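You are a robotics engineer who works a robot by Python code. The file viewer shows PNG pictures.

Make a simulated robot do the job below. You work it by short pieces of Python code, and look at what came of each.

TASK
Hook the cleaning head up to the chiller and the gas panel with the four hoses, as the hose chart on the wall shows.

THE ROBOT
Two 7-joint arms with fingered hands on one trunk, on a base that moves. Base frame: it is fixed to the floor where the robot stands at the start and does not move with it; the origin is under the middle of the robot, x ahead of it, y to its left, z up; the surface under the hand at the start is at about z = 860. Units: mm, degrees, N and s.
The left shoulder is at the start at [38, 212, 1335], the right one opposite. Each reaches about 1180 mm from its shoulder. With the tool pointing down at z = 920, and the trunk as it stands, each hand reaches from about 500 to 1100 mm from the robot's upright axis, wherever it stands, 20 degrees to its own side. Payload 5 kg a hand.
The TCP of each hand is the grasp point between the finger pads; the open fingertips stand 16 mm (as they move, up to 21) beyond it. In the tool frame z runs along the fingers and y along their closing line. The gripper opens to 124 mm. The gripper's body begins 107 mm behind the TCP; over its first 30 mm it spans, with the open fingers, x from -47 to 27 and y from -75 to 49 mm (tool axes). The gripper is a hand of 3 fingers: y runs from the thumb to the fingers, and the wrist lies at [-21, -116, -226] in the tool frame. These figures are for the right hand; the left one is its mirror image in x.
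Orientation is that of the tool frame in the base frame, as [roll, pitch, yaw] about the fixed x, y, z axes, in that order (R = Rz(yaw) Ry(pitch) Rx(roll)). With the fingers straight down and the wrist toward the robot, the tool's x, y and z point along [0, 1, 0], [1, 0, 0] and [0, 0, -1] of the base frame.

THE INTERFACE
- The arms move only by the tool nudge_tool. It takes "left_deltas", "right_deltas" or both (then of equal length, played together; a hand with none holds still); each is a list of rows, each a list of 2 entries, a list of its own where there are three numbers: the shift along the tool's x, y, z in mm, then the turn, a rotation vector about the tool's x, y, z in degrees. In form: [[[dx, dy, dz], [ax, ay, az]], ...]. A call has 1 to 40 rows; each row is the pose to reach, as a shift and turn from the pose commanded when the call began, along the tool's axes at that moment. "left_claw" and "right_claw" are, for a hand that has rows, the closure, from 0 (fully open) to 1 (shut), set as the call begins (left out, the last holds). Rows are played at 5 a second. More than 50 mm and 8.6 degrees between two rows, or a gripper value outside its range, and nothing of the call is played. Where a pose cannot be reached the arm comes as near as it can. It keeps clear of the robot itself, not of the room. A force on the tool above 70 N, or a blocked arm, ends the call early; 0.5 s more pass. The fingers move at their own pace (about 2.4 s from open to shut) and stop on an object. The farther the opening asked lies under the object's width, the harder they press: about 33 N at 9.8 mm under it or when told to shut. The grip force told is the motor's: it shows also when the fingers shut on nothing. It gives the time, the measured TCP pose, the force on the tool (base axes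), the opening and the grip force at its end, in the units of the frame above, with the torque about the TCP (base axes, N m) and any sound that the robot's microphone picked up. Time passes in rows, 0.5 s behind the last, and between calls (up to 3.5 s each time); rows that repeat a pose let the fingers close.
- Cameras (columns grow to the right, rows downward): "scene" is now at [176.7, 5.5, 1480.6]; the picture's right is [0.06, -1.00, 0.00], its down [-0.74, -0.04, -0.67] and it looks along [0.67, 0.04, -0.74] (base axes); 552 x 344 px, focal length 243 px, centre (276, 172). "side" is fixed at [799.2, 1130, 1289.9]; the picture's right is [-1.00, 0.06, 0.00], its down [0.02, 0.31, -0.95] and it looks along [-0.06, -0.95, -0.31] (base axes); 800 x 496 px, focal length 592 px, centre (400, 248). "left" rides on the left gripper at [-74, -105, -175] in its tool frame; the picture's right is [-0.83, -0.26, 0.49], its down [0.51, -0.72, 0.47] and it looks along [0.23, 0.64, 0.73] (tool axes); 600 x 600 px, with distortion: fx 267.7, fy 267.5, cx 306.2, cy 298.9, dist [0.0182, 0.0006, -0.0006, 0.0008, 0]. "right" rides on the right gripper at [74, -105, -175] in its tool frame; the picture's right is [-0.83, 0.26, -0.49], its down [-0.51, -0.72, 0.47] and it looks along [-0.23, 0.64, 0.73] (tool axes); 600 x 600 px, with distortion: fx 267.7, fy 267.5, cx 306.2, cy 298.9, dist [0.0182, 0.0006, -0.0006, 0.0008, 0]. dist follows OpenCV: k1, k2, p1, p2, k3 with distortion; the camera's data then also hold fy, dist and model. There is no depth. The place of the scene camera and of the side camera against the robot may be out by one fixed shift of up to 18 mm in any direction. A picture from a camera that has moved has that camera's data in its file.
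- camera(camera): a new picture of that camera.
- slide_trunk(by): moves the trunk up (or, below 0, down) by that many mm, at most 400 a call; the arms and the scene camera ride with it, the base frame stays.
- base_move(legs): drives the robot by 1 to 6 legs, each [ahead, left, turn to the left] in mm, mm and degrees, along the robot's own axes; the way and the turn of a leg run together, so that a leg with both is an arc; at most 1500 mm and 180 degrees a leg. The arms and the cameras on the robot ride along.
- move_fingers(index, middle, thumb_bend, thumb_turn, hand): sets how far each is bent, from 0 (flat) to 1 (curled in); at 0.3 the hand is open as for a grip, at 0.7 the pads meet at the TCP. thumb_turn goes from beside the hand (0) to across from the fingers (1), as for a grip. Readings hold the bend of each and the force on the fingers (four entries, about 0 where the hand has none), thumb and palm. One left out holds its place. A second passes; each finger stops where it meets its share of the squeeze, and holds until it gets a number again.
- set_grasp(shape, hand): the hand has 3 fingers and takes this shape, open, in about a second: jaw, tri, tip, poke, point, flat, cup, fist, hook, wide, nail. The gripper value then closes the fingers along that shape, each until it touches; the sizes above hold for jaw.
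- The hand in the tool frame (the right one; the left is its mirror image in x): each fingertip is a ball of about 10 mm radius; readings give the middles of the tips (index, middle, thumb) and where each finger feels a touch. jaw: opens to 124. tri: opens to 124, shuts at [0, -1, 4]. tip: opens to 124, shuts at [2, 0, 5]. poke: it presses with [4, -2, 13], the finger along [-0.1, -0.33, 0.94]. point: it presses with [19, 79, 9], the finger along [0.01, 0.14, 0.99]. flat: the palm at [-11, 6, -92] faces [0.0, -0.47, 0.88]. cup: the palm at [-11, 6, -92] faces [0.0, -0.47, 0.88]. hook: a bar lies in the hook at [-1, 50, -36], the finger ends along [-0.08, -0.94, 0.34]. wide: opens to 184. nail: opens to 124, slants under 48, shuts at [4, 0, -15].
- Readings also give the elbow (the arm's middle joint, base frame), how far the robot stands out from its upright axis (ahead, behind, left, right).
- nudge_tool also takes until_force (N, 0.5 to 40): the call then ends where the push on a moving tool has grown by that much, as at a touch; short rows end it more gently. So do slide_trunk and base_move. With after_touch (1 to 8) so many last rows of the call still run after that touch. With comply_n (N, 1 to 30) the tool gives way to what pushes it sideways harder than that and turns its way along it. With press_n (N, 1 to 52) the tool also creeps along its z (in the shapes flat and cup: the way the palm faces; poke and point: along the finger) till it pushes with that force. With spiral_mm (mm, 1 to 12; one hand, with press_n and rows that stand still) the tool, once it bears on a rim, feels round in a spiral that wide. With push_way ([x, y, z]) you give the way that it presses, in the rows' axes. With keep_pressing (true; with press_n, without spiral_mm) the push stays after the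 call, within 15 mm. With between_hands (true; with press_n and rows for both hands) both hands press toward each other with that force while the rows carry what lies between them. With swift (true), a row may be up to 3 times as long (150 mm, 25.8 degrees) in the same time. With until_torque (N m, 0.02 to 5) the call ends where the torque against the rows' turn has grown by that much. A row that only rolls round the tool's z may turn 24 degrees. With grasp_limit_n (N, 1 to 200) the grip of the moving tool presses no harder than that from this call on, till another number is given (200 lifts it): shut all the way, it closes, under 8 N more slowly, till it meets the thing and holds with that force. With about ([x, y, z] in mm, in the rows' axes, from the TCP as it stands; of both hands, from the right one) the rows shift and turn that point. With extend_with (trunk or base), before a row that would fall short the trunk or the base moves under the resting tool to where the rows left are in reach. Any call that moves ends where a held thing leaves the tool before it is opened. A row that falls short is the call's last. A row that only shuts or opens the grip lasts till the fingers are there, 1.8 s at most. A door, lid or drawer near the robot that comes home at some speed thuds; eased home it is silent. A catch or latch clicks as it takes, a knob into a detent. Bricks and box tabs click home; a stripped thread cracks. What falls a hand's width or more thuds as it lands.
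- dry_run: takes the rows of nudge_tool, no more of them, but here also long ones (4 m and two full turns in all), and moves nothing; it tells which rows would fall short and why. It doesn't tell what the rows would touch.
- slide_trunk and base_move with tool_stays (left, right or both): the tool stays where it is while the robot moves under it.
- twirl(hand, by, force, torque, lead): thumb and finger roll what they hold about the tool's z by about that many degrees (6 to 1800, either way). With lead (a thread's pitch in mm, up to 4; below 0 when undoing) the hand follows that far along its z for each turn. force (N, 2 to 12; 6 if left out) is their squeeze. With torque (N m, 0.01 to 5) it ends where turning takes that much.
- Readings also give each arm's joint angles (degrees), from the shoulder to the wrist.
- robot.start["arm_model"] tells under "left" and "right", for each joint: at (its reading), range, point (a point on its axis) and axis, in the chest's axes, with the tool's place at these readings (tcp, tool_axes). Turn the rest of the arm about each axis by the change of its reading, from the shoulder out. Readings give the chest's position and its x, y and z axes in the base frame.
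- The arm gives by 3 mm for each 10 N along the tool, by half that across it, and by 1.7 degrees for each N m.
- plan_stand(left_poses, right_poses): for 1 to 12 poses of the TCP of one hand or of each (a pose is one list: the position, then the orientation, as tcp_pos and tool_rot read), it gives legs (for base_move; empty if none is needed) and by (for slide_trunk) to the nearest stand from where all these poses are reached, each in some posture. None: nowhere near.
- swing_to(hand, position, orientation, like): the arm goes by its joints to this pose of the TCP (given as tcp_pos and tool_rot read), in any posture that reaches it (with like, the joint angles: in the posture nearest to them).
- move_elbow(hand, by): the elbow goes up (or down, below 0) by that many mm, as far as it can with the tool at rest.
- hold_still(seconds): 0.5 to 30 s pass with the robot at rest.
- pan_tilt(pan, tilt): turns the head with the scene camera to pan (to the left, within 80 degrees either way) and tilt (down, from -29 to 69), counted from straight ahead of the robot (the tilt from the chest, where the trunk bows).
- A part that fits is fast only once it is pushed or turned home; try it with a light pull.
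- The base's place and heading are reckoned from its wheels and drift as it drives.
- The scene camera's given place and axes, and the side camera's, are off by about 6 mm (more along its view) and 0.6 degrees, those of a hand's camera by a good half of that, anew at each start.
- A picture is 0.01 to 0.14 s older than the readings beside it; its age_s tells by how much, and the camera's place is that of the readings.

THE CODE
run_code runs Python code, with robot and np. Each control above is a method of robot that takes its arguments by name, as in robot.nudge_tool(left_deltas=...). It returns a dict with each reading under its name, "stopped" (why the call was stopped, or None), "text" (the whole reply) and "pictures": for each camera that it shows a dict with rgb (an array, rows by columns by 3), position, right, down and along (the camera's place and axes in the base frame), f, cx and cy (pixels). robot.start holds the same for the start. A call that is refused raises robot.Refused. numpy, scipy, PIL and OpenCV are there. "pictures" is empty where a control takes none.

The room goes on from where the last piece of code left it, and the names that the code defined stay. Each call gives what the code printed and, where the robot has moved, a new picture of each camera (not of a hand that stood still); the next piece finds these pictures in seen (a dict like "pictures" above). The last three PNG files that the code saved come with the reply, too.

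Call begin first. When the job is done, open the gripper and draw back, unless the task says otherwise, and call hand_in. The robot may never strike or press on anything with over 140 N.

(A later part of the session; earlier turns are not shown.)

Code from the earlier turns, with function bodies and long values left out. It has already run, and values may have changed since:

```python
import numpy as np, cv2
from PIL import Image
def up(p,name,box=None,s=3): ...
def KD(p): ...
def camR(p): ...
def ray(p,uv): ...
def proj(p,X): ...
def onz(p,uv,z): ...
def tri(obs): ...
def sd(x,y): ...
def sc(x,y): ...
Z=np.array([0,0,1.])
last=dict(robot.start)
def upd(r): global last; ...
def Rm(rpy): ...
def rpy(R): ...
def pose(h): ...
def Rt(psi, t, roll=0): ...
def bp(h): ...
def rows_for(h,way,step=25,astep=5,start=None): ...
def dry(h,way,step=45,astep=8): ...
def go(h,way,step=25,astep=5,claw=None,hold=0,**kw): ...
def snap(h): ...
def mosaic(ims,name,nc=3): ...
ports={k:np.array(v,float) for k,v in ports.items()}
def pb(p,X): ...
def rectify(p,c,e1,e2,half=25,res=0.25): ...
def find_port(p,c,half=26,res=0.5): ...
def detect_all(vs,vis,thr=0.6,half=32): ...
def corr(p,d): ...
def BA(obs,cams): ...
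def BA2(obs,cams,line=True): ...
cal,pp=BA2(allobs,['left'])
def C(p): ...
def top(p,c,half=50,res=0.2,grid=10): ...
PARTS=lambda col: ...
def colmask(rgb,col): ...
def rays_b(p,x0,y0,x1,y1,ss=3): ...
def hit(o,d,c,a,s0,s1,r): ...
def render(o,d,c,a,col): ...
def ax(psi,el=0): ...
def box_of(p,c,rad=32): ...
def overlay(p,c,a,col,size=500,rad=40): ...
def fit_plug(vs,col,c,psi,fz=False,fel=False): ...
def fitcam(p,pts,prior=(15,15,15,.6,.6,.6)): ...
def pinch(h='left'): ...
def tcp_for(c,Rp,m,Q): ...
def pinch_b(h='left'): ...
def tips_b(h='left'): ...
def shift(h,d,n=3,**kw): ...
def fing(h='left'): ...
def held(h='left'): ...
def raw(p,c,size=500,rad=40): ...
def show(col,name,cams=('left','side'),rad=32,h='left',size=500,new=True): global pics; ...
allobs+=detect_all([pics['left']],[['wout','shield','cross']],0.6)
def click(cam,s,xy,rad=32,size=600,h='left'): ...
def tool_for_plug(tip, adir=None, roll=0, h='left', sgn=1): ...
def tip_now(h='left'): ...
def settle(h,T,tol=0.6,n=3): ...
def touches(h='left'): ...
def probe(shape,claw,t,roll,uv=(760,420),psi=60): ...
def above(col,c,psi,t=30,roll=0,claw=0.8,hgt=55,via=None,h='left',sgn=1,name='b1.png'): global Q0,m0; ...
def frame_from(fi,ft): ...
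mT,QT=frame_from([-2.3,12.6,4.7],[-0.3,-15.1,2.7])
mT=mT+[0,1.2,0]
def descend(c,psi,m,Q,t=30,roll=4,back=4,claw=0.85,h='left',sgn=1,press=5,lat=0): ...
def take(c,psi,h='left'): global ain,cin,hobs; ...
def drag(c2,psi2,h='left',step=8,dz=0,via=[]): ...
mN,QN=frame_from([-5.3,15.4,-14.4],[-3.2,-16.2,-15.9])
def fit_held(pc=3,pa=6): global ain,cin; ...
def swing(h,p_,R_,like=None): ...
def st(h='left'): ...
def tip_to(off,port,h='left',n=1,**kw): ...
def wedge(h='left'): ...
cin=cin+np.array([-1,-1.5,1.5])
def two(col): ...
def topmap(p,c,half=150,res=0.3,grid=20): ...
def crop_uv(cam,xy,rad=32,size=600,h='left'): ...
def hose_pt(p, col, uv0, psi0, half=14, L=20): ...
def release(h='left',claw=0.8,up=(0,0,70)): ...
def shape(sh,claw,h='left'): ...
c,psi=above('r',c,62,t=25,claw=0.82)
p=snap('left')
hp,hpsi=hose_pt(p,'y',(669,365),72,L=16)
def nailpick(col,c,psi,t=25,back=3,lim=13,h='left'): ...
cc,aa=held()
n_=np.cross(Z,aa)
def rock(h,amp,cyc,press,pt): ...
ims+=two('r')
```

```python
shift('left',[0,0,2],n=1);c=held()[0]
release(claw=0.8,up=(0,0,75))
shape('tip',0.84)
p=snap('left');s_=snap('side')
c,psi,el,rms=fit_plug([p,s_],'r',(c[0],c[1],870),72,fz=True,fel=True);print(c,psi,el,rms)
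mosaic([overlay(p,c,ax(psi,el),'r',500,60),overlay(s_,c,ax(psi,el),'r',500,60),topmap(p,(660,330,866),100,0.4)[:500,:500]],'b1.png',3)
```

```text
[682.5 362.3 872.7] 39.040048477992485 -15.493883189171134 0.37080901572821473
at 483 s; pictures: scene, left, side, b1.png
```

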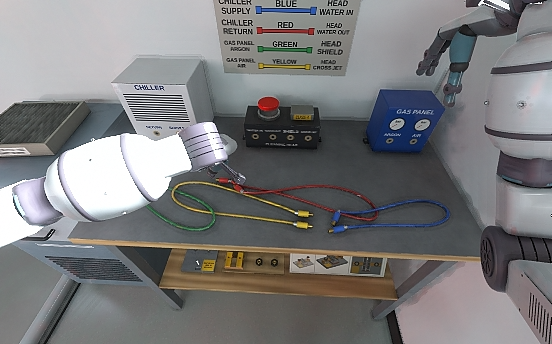

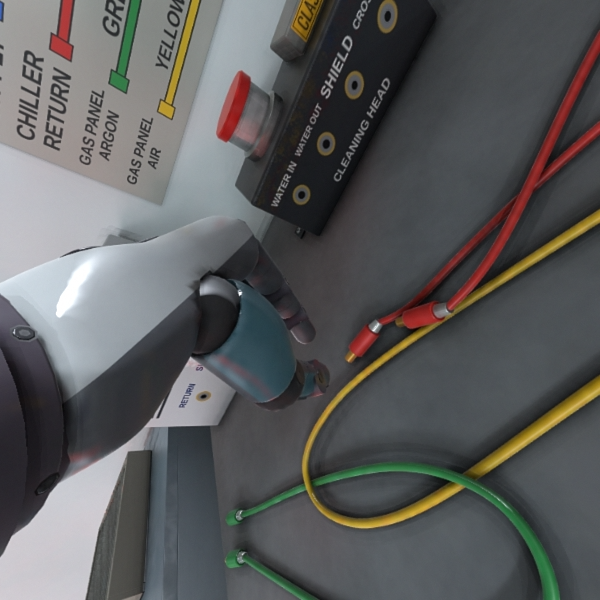

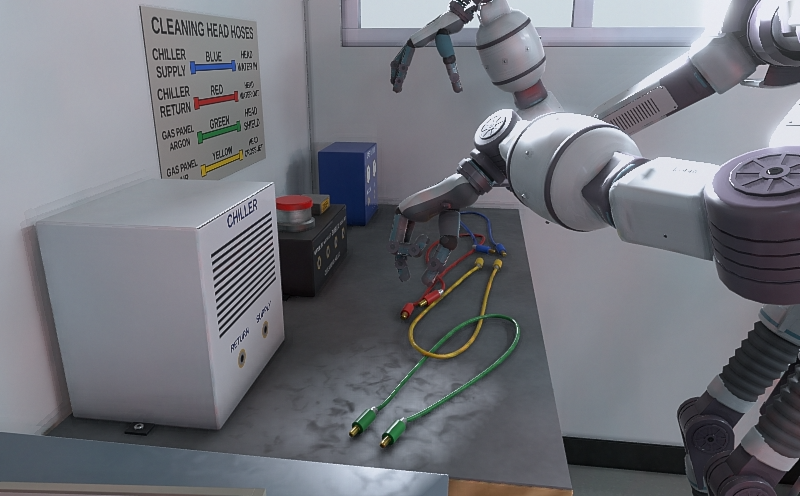

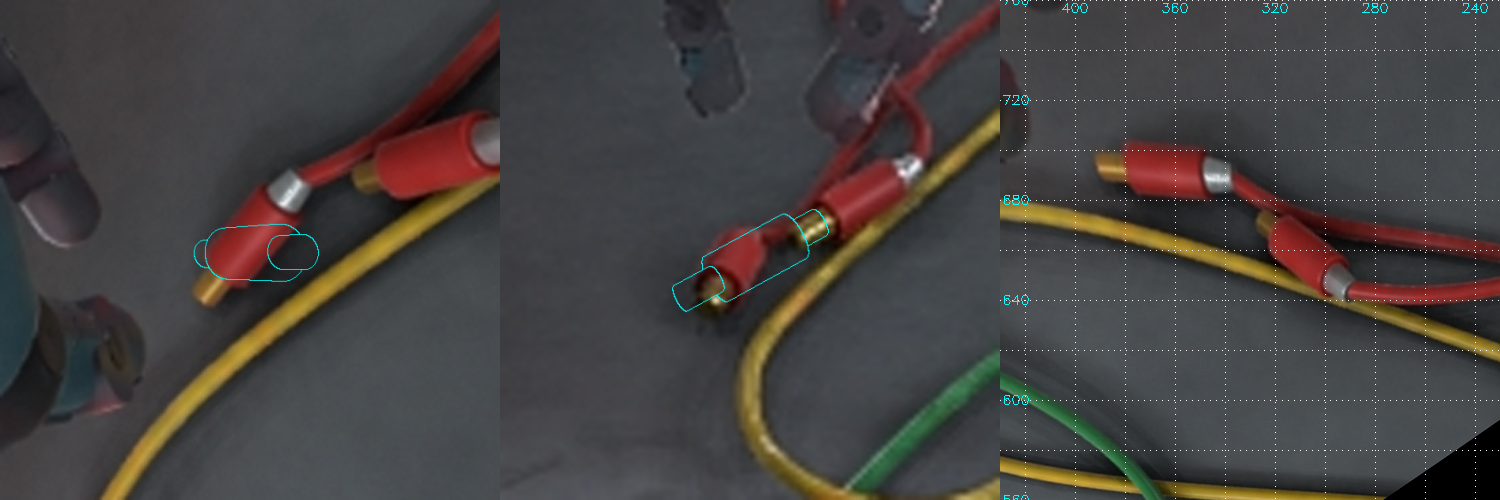

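```python
go('left',[((680,450,1050),Rt(50,10)),((660,680,1080),Rt(30,0))],step=35,hold=1);st()
upd(robot.set_grasp(shape='tip',hand='right'));shift('right',[0,0,0],claw=0.84,n=8);fing('right')
rv=[]
for p_,R in [((700,-120,1130),Rt(90,0)),((720,-20,1030),Rt(90,0)),((740,80,1000),Rt(115,0)),((740,170,1000),Rt(75,20))]:
    t=dry('right',[(p_,R)]).split('\n')[0];print(t)
    if 'every row' not in t: continue
    go('right',[(p_,R)],hold=3);st('right')
    if last['right_elbow'][2]<1080: upd(robot.move_elbow(hand='right',by=60));st('right')
    rv.append(snap('right'))
mosaic([v['rgb'] for v in rv],'c1.png',2)
```

```text
left uvz [ 660.5  677.4 1079.8] F [-0.4 -0.1 -0.2] w 20.4 gf 0.0 elb [ 182.  812. 1267.] j [73, 74, -51, 84, 111, -73, -56] t 486.3
tips [[2.0, 19.3, 4.6], [-12.2, -4.5, -57.3], [0.2, -19.7, 4.3]] ff [0.0, 0.1, 0.0, 0.0, 0.1, 0.1] w 19.1 gf 0.0 []
every row is in reach
right uvz [ 699.9 -117.2 1127. ] F [0.4 0.7 0.1] w 19.1 gf 0.0 elb [ 317. -297. 1036.] j [56, 30, -14, 114, 32, -106, 24] t 492.8
right uvz [ 700.  -116.5 1127.6] F [-0.5  1.   0.7] w 19.1 gf 0.0 elb [ 312. -347. 1074.] j [59, 38, -21, 114, 38, -102, 32] t 494.0
every row is in reach
right uvz [ 721.6  -19.8 1030. ] F [-0.3  0.3  0.5] w 19.1 gf 0.0 elb [ 316. -287. 1025.] j [55, 30, -30, 111, 27, -96, 36] t 496.1
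right uvz [ 721.7  -19.9 1030.4] F [-0.   1.2  0.8] w 19.1 gf 0.0 elb [ 329. -341. 1085.] j [62, 38, -42, 111, 34, -90, 46] t 497.2
every row is in reach
right uvz [737.1  82.2 997.4] F [ 0.6 -0.6  0.4] w 19.1 gf 0.1 elb [ 360. -297. 1077.] j [65, 32, -48, 103, 42, -78, 25] t 499.2
right uvz [737.   82.2 997.1] F [ 0.6  0.6 -0.3] w 19.1 gf 0.1 elb [ 376. -330. 1135.] j [74, 37, -60, 103, 48, -71, 32] t 500.3
every row is in reach
right uvz [ 742.1  168.7 1003. ] F [-0.2 -0.2 -0.1] w 19.1 gf 0.1 elb [ 379. -248. 1066.] j [66, 26, -55, 106, 26, -84, 80] t 502.7
right uvz [ 742.2  169.  1003.2] F [ 0.5 -0.4  1.2] w 19.1 gf 0.1 elb [ 405. -283. 1132.] j [76, 31, -67, 106, 32, -79, 88] t 503.9
at 504 s; pictures: scene, right, left, side, c1.png
```

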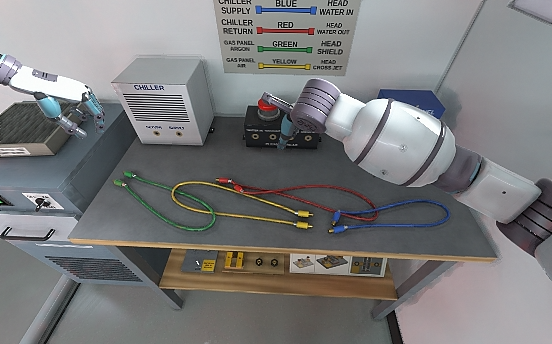

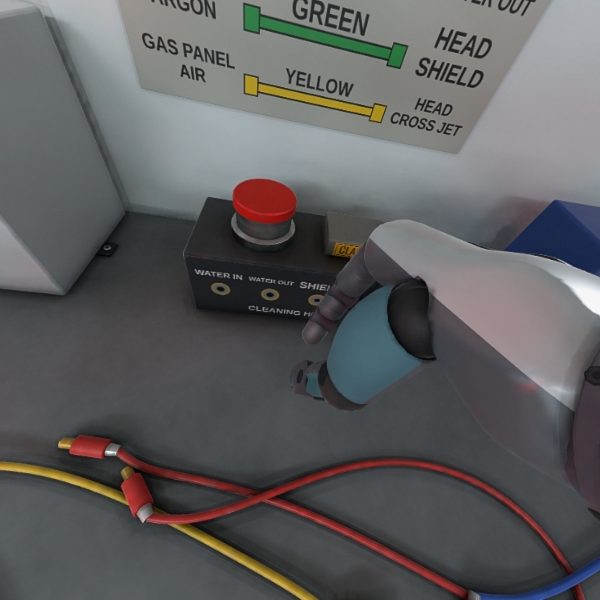

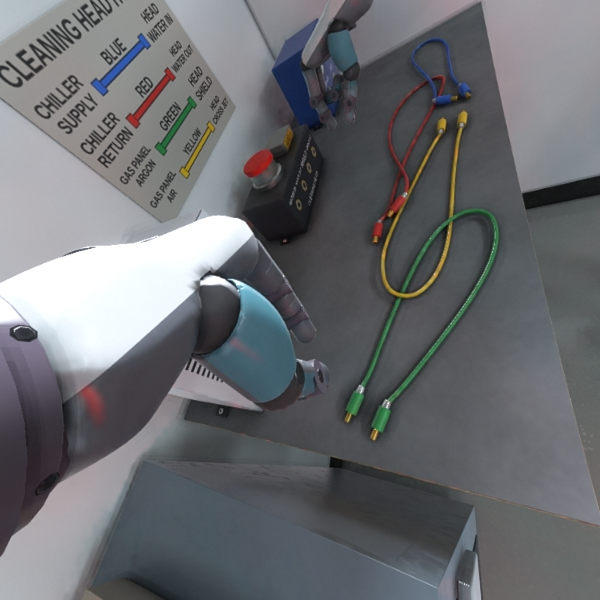

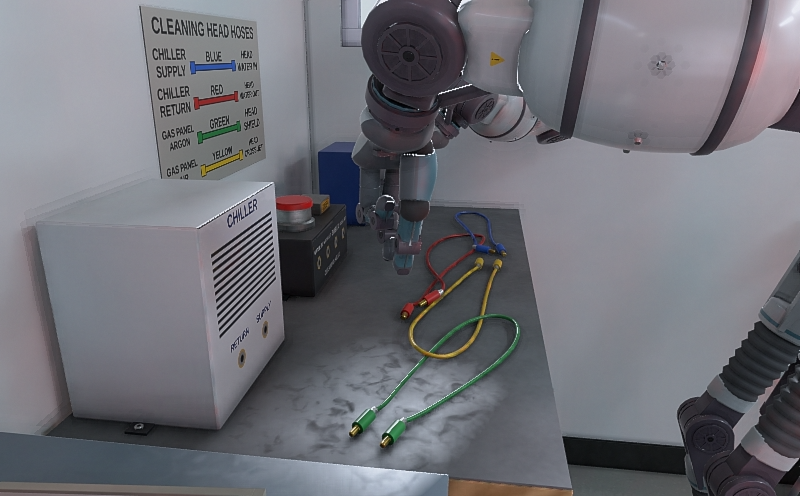

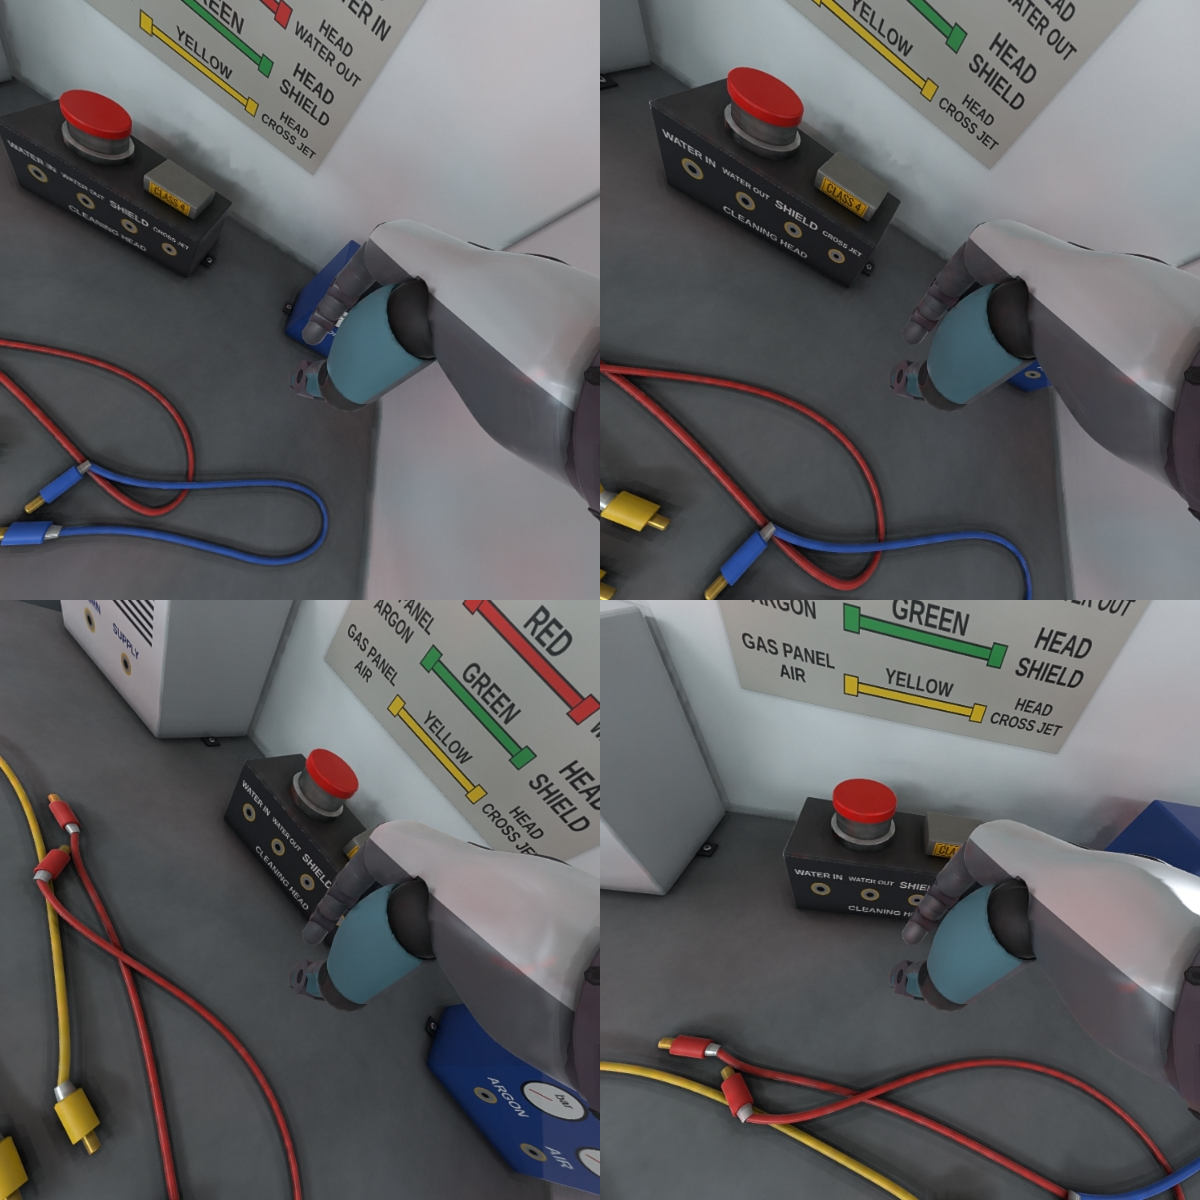

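```python
ro=detect_all(rv,[['win','wout','shield','cross'],['win','wout','shield','cross'],['win','wout','shield','sup','ret','argon','air'],['win','wout']],0.6)
allobs2=allobs+ro
cl,pp=BA2(allobs2,['left','right']);cal.update(cl)
for n in ports: ports[n]=pp[n].copy()
r2=fit_plug([rv[3],rv[2]],'r',(692,365,868),85);print(r2)
b1=fit_plug([rv[0],rv[1]],'b',(560,25,869),125,fz=True,fel=True);print(b1)
mosaic([overlay(rv[3],r2[0],ax(r2[1]),'r',400),overlay(rv[0],b1[0],ax(b1[1],b1[2]),'b',400),overlay(rv[1],b1[0],ax(b1[1],b1[2]),'b',400)],'c2.png',3)
print(last['stands out'])
```

```text
win [ 37.3 173.1] [866.8 265.2 922.1] 0.86
wout [ 85.3 200.7] [867.3 202.7 921.6] 0.86
shield [128.9 225.8] [867.7 140.1 921.2] 0.84
cross [168.8 248.9] [868.1  77.3 920.8] 0.84
win [ 92.  168.7] [866.8 266.7 920. ] 0.93
wout [145.  200.8] [867.3 204.2 919.5] 0.92
shield [192.6 229.6] [867.7 141.5 919.1] 0.91
cross [236.  255.7] [868.1  78.7 918.7] 0.9
win [248.6 212.1] [866.8 270.8 917. ] 0.91
wout [277.4 246.7] [867.3 207.8 916.6] 0.91
shield [306.7 281.8] [867.7 144.8 916.1] 0.92
sup [125.5  63.8] [864.8 546.8 919. ] 0.84
ret [89.3 19.9] [864.  628.4 919.8] 0.81
argon [484.8 494.8] [ 870.6 -208.6  912.9] 0.66
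air [532.8 551.9] [ 871.2 -292.7  912.4] 0.65
win [220.2 288.5] [866.8 269.1 917. ] 0.91
wout [269.6 294.3] [867.3 206.2 916.4] 0.91
rms px 0.03 max 0.13 view dev [0.15, 0.07, 0.2, 0.03, 0.08, 0.06]
left [-2.4, 2.37, -1.91, -0.16, 0.26, -0.45] [0.87, 0.86, 0.83, 0.09, 0.11, 0.08]
right [-1.77, 0.66, -2.98, -0.06, -0.12, -0.29] [1.23, 1.18, 0.98, 0.17, 0.15, 0.09]
air [ 870.7 -294.3  913.9] [1.4 1.5 1. ]
argon [ 870.3 -210.4  913.7] [1.2 1.2 1. ]
cross [868.2  81.6 913.8] [0.8 0.7 1. ]
ret [864.2 639.2 913.9] [0.8 0.6 1. ]
shield [867.7 145.5 913.8] [0.7 0.6 1. ]
sup [864.9 555.3 913.8] [0.7 0.6 0.9]
win [866.8 273.4 913.9] [0.6 0.6 0.9]
wout [867.3 209.4 913.8] [0.6 0.6 0.9]
(array([689.7, 359.5, 868. ]), np.float64(84.31034818435306), 0, np.float64(0.2116345905154551))
(array([565.6,   4.4, 865.5]), np.float64(126.42558913961318), np.float64(-41.741939761923184), np.float64(0.33219776811477336))
[802.0, 260.0, 774.0, 516.0]
at 504 s; pictures: a.png, c2.png
```

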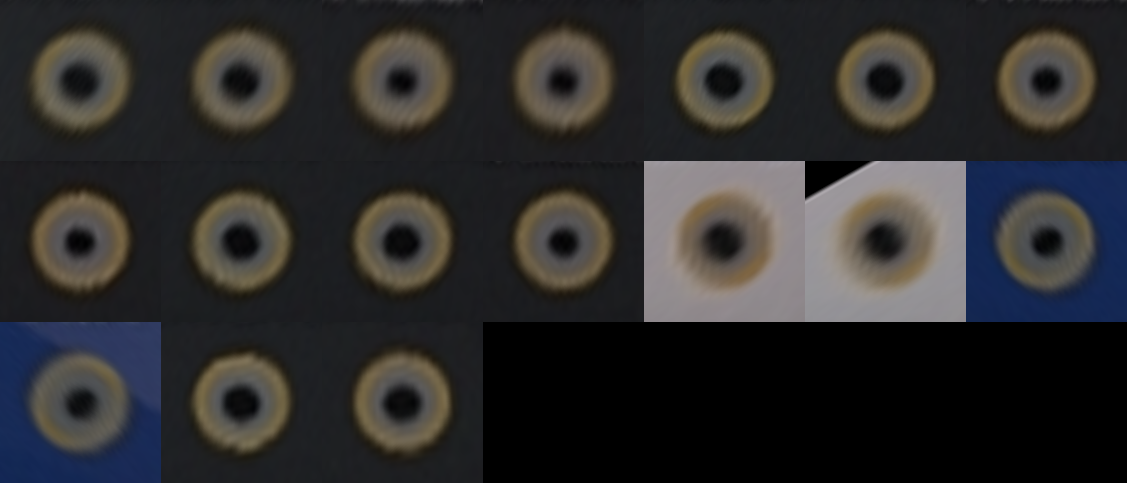

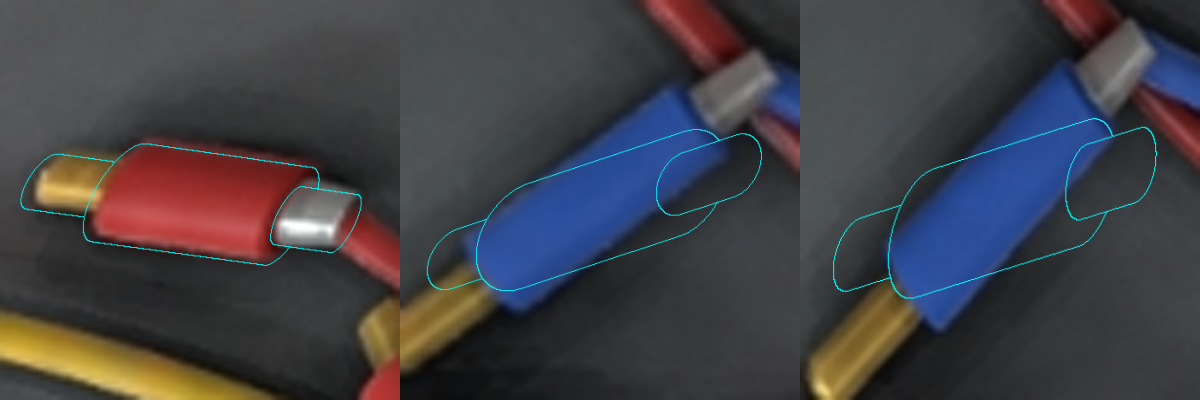

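```python
mTr,QTr=frame_from([2.4,13.5,4.5],[0.3,-15,3.6]);mTr=mTr+[0,1.0,0]
c,psi=above('r',r2[0],r2[1],t=15,claw=0.85,h='right')
descend(c,psi,mTr,QTr,t=15,roll=4,back=6,press=2,claw=0.85,h='right')
shift('right',[0,0,0.6],n=7,claw=1.0,grasp_limit_n=8);st('right');fing('right')
take(c,psi,'right')
show('r','c2.png',('right','side'),h='right')
```

```text
right uvz [690.7 357.8 927.9] F [-0.4 -0.6 -0.1] w 18.9 gf 0.1 elb [ 442. -127. 1097.] j [75, 12, -77, 95, 24, -82, 91] t 506.3
plug [691.3 367.8 868. ] 68.6 0.368
err [ 0.  -0.4  1. ] 0.5
STOPPED stopped in row 7 (right hand): the force on the tool changed by as much as was asked; the commanded pose now lies on the row's line, as far along as the tool got
right uvz [688.2 360.6 879.2] F [-0.8  0.5  2.8] w 19.5 gf 0.0 elb [ 430.  -87. 1066.] j [71, 7, -77, 89, 19, -90, 105] t 514.2
tips [[2.0, 19.3, 4.6], [-12.2, -4.5, -57.3], [0.2, -19.7, 4.3]] ff [0.0, 0.0, 0.0, 0.1, 0.1, 0.1] w 19.5 gf 0.0 []
[[706.6 355.2 874.1]
 [670.8 370.4 876.3]]
right uvz [688.3 360.8 881.3] F [-0.9  0.1  2. ] w 4.3 gf 5.2 elb [ 426.  -86. 1071.] j [71, 7, -77, 90, 19, -91, 105] t 516.5
tips [[2.9, 12.1, 5.5], [-13.0, -3.5, -65.2], [-0.2, -12.8, 3.6]] ff [4.1, 0.0, 0.0, 0.0, 3.8, 0.0] w 4.3 gf 5.2 ['right_touch: [[-0.1, 5.5, 9.3], -, [1.4, -7.5, 9.3]]']
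cin [ 4.   0.3 14.8] [0.963, -0.075, 0.258]
{'right': (249, 305, 347, 403), 'side': (379, 285, 431, 337)}
at 517 s; pictures: scene, right, side, b1.png, c2.png
```

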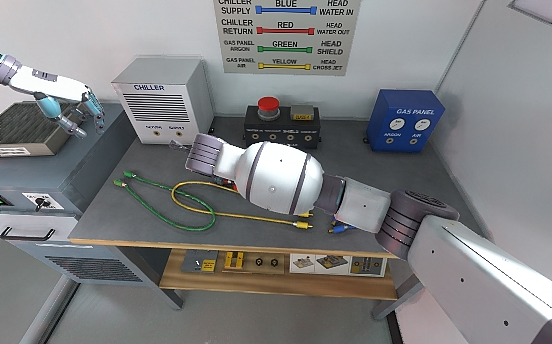

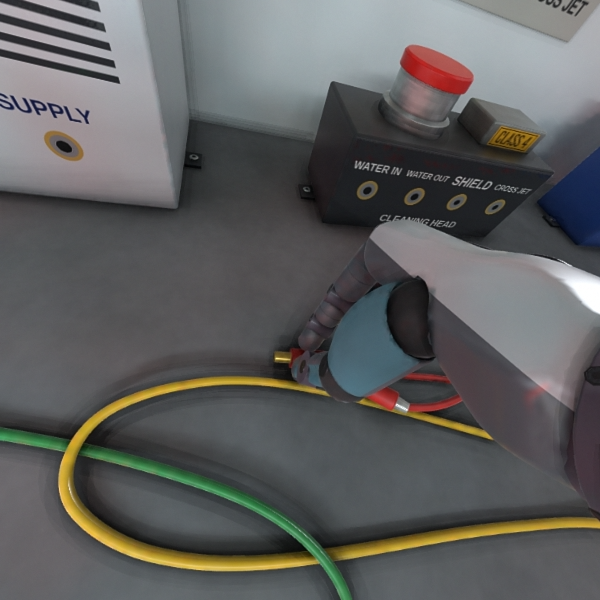

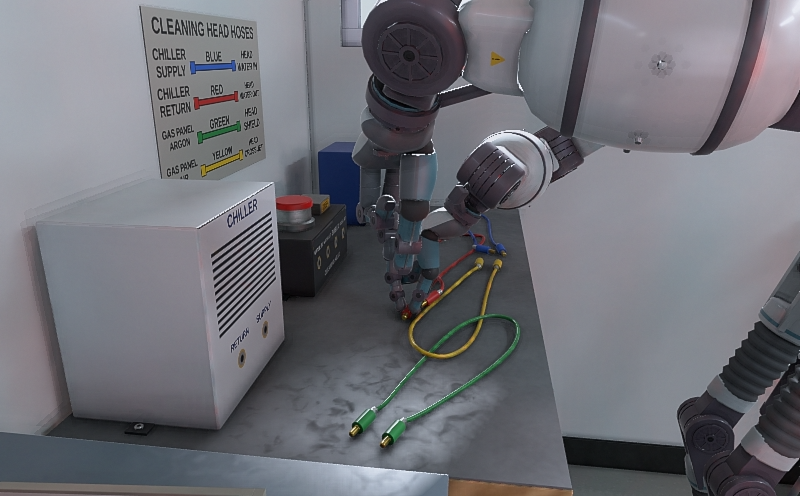

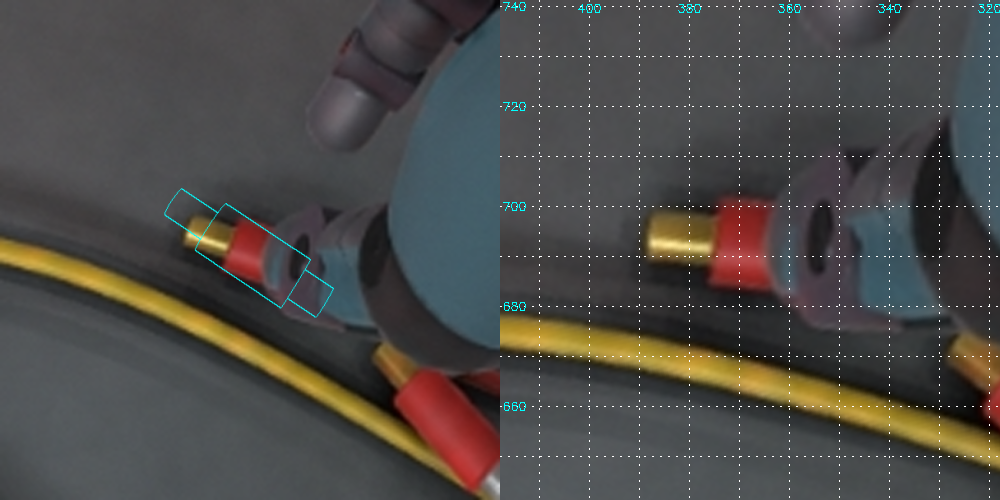

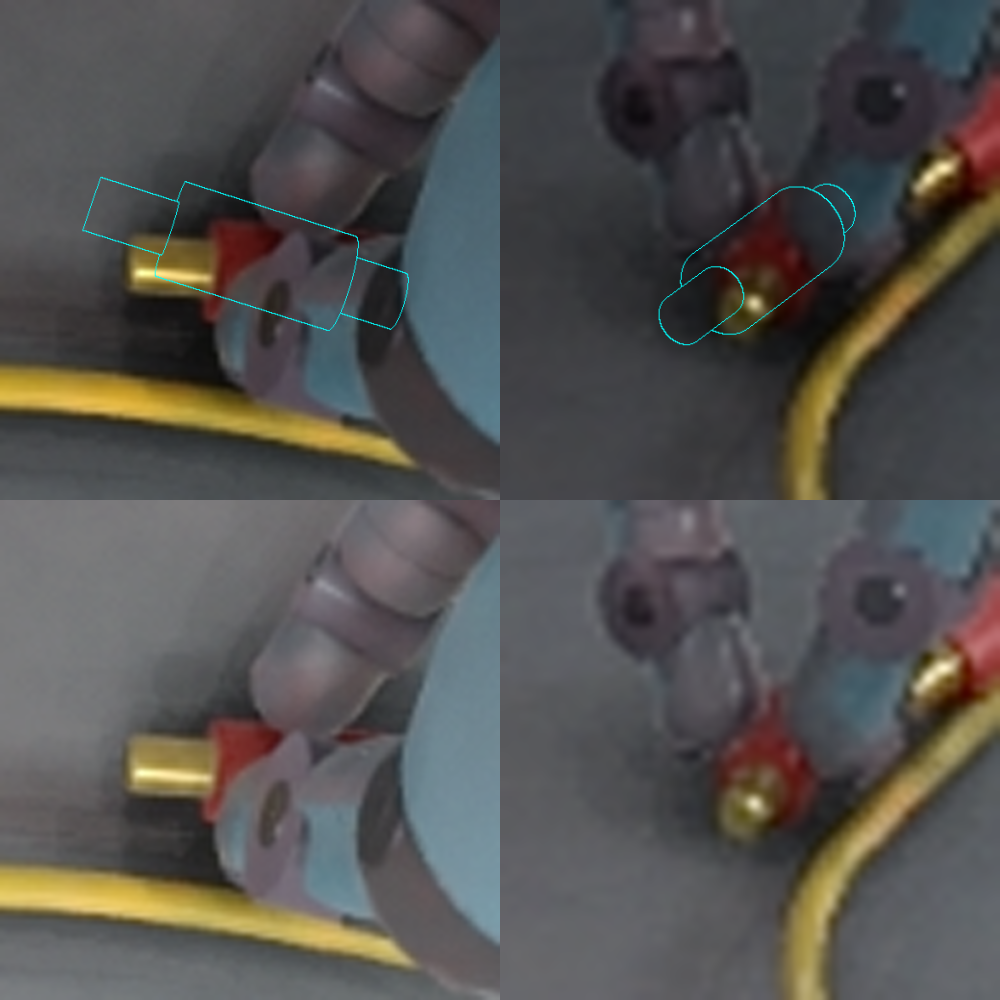

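```python
shift('right',[0,0,0],claw=0.84,n=4);st('right')
shift('right',[0,0,6],n=3);st('right');print(last['right_mean force'])
shift('right',[0,0,40],n=3);st('right');print(last['right_mean force'])
upd(robot.move_elbow(hand='right',by=70));st('right')
def locate(h,col,c,psi,name='b1.png',**kw):
    p=snap(h);c2,psi2,el,rms=fit_plug([p],col,[c[0],c[1],868],psi,**kw);print('plug',c2,round(psi2,1),round(rms,3))
    mosaic([overlay(p,c2,ax(psi2),col,500,60),topmap(p,c2,75,0.3,10)[:500,:500]],name,2);return c2,psi2
shift('right',[0,-45,0],n=2)
c,psi=locate('right','r',(692,360),86)
```

```text
right uvz [687.5 359.8 881.4] F [-0.  -0.8  0.2] w 19.3 gf 0.0 elb [ 426.  -86. 1069.] j [71, 7, -77, 89, 19, -91, 105] t 519.6
right uvz [688.9 360.5 885.3] F [-0.3  0.1 -1.1] w 19.2 gf 0.1 elb [ 429.  -88. 1071.] j [72, 7, -76, 90, 19, -91, 105] t 520.5
[0.38, 0.0, 0.13]
right uvz [687.2 360.1 926.8] F [ 0.1 -0.1 -0.1] w 19.2 gf 0.0 elb [ 437.  -87. 1085.] j [74, 7, -75, 92, 21, -94, 104] t 522.0
[-0.08, 0.05, 0.13]
right uvz [688.7 362.2 927. ] F [-0.9  0.1  0.7] w 19.2 gf 0.1 elb [ 471.  -96. 1148.] j [83, 8, -86, 92, 30, -90, 113] t 522.9
plug [688.9 360.2 868. ] 86.3 0.127
at 525 s; pictures: scene, right, side, b1.png
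```

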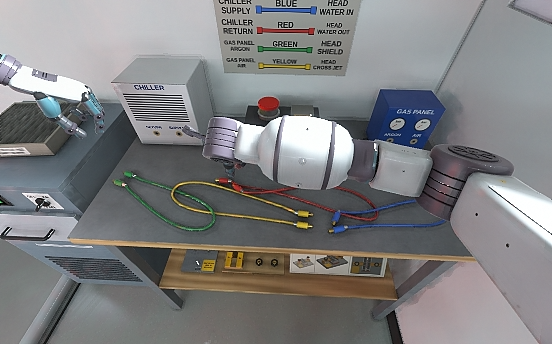

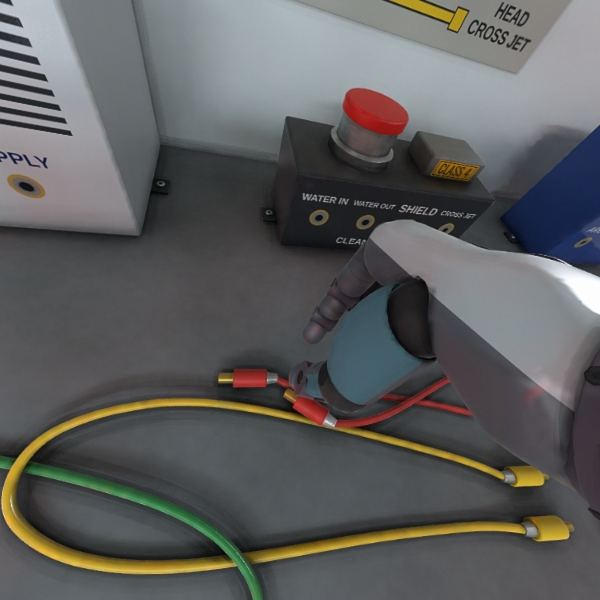

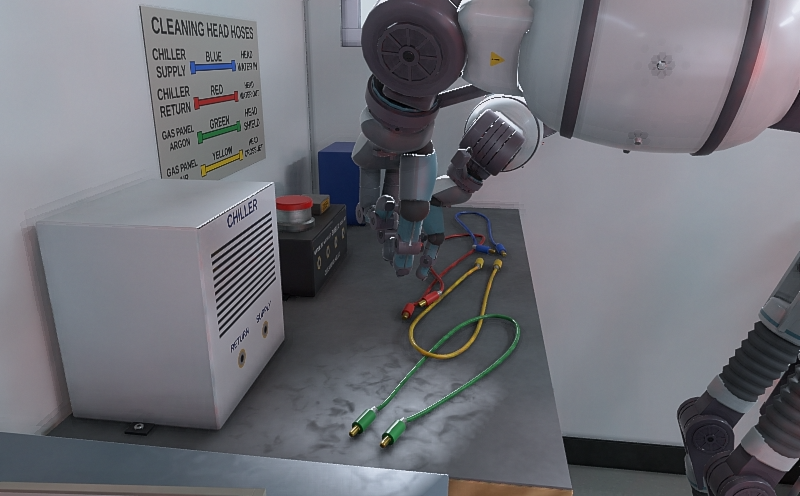

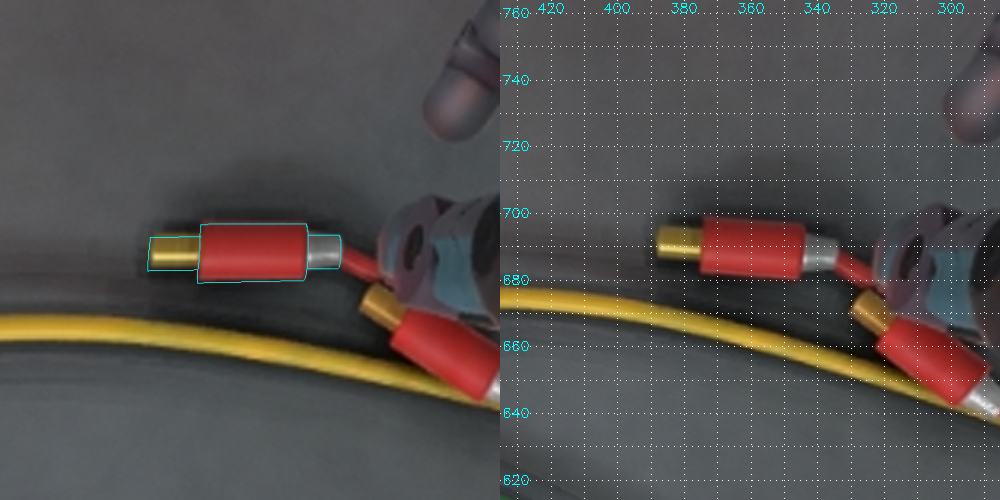

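```python
upd(robot.set_grasp(shape='point',hand='left'));fing()
def presser_pose(h,pt,lean_dir,roll=17):
    # index tip centre at pt, the wrist lying toward heading lean_dir
    ft=np.array(last[h+'_fingertips'][0],float)
    R=Rt(lean_dir-90,0,-roll);return np.array(pt,float)-R@ft,R
nose=c+25*ax(psi)
T=presser_pose('left',[nose[0],nose[1],930],psi+10)
print(T[0],T[0]+T[1]@[21,-116,-226],T[1]@[0,0.14,0.99])
print(dry('left',[(T[0]+[0,30,60],T[1]),T,(T[0]-[0,0,55],T[1])]))
```

```text
tips [[-18.4, 80.7, -1.5], [13.8, -10.5, -62.5], [-24.6, 39.9, -33.5]] ff [0.0, 0.0, 0.0, 0.1, 0.1, 0.1] w 0.0 gf 0.1 []
[700.4 463.4 905. ] [ 701.8  641.7 1087.2] [ 0.  -0.4 -0.9]
every row is in reach
left fingertips at the last pose, as now bent (base frame): [[750.0, 244.0, 874.0], [792.0, 345.0, 907.0], [748.0, 292.0, 893.0]]
at 526 s; pictures: scene, left, side
```

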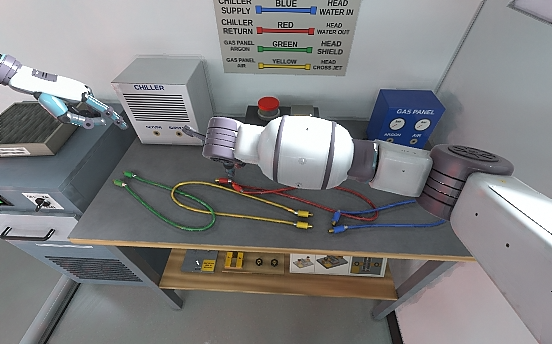

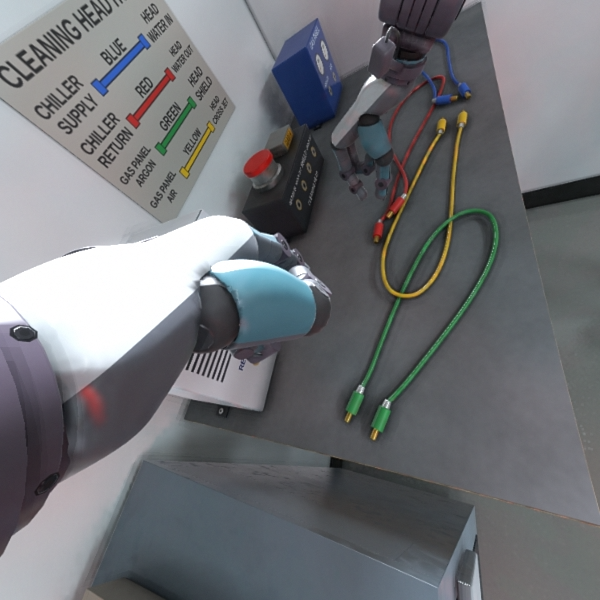

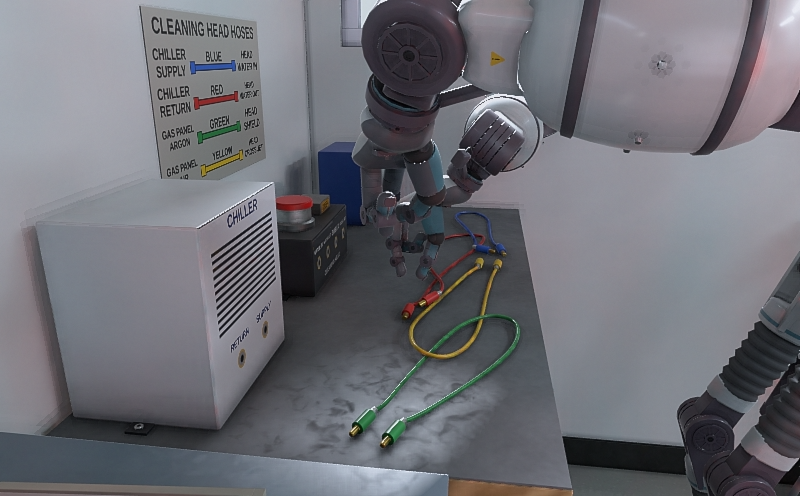

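```python
T=presser_pose('left',[nose[0],nose[1],930],psi+10,8)
go('left',[(T[0]+[0,40,60],T[1]),T],step=30,hold=1)
T=presser_pose('left',[nose[0],nose[1],892],psi+10,8);go('left',[T],step=12,hold=2);settle('left',T);st();print(tips_b()[0])
def view2(c,a_,col,cams=('right','side'),rad=45,size=450): return [overlay(snap(k),c,a_,col,size,rad) for k in cams]
ims=view2(c,ax(psi),'r')
shift('left',[0,0,-20],n=0,step=1,until_force=2.5);st();fing();print(tips_b()[0])
ims+=view2(c,ax(psi),'r')
mosaic(ims,'c3.png',2)
```

```text
err [-1.3 -0.1  0.6] 0.26
left uvz [700.1 462.6 882.2] F [ 0.7 -0.2  0.1] w 0.0 gf 0.1 elb [ 282.  725. 1144.] j [65, 53, -56, 78, 111, -68, -75] t 532.3
[689.  385.1 892.7]
STOPPED stopped in row 14 (left hand): the force on the tool changed by as much as was asked; the commanded pose now lies on the row's line, as far along as the tool got
left uvz [699.  462.3 870.2] F [-0.3 -0.6  0.5] w 0.0 gf 0.0 elb [ 280.  719. 1139.] j [64, 52, -56, 77, 111, -68, -76] t 535.6
tips [[-18.4, 78.3, -0.1], [14.7, -8.7, -70.0], [-23.2, 36.9, -33.2]] ff [0.6, 0.0, 0.0, 0.0, 0.1, 0.0] w 0.0 gf 0.0 ['left_touch: [[-20.9, 86.9, 6.8], -, -]']
[689.1 383.3 881.6]
at 536 s; pictures: scene, left, side, c3.png
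```

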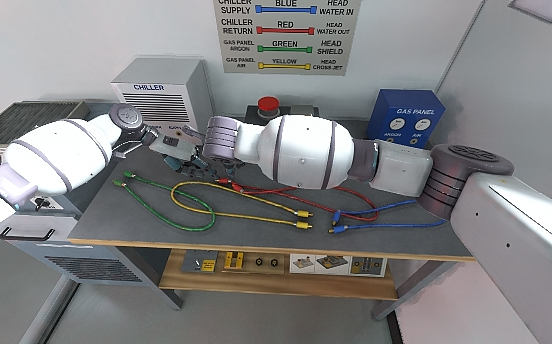

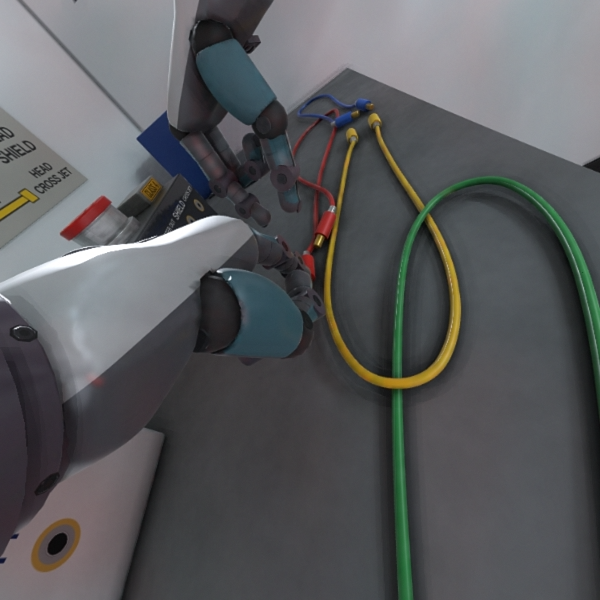

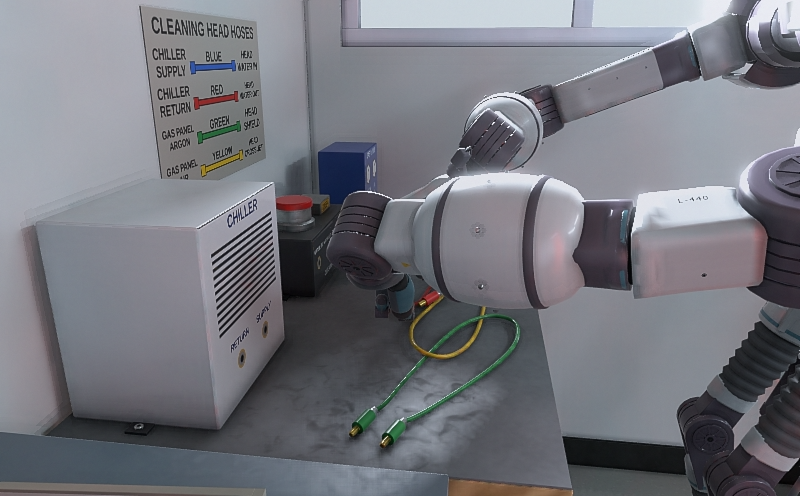

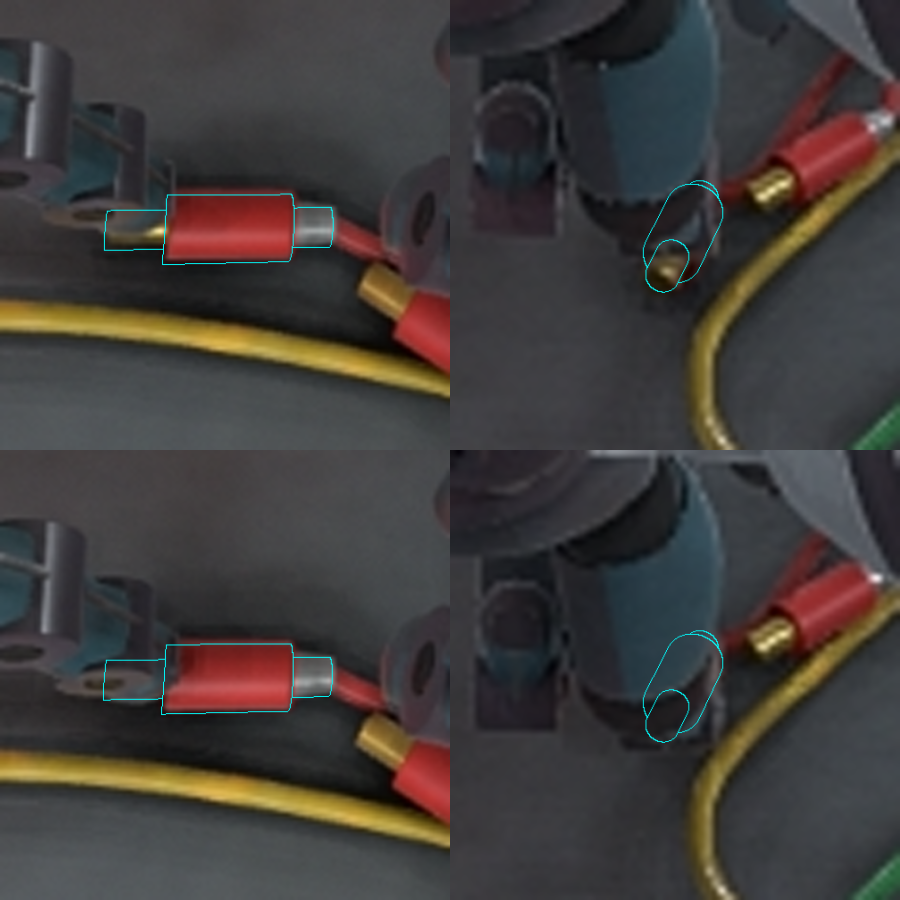

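```python
shift('left',[0,0,4],n=0);shift('left',[0.5,10,0],n=2);print(tips_b()[0])
shift('left',[0,0,-16],n=0,step=1,until_force=3);st();fing();print(tips_b()[0])
ims=view2(c,ax(psi),'r',('right','left'))
shift('left',[0,0,0],n=8,press_n=3.5,way=[0,0,-1]);st();fing();print(tips_b()[0])
ims+=view2(c,ax(psi),'r',('right','left'))
mosaic(ims,'c3.png',2)
```

```text
[690.6 392.6 885.9]
STOPPED stopped in row 14 (left hand): the force on the tool changed by as much as was asked; the commanded pose now lies on the row's line, as far along as the tool got
left uvz [700.6 471.6 863.2] F [-0.6  0.1  1.7] w 0.0 gf 0.0 elb [ 280.  717. 1133.] j [64, 52, -55, 76, 111, -69, -78] t 540.6
tips [[-19.0, 78.9, -0.3], [14.7, -8.7, -70.0], [-23.2, 36.9, -33.2]] ff [1.4, 0.0, 0.1, 0.1, 0.0, 0.1] w 0.0 gf 0.0 ['left_touch: [[-19.8, 86.7, 6.9], -, -]']
[690.1 392.1 875.6]
left uvz [700.1 472.1 854.4] F [-0.1  0.4  2.7] w 119.1 gf 0.0 elb [ 279.  717. 1132.] j [63, 52, -55, 75, 111, -68, -79] t 543.2
tips [[-19.2, 77.9, -1.3], [14.7, -8.7, -70.0], [-23.2, 36.9, -33.2]] ff [3.4, 0.0, 0.0, 0.0, 0.1, 0.1] w 119.1 gf 0.0 ['left_touch: [[-19.4, 77.4, 6.6], -, -]']
[689.4 393.6 867.5]
at 543 s; pictures: scene, left, side, c3.png
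```

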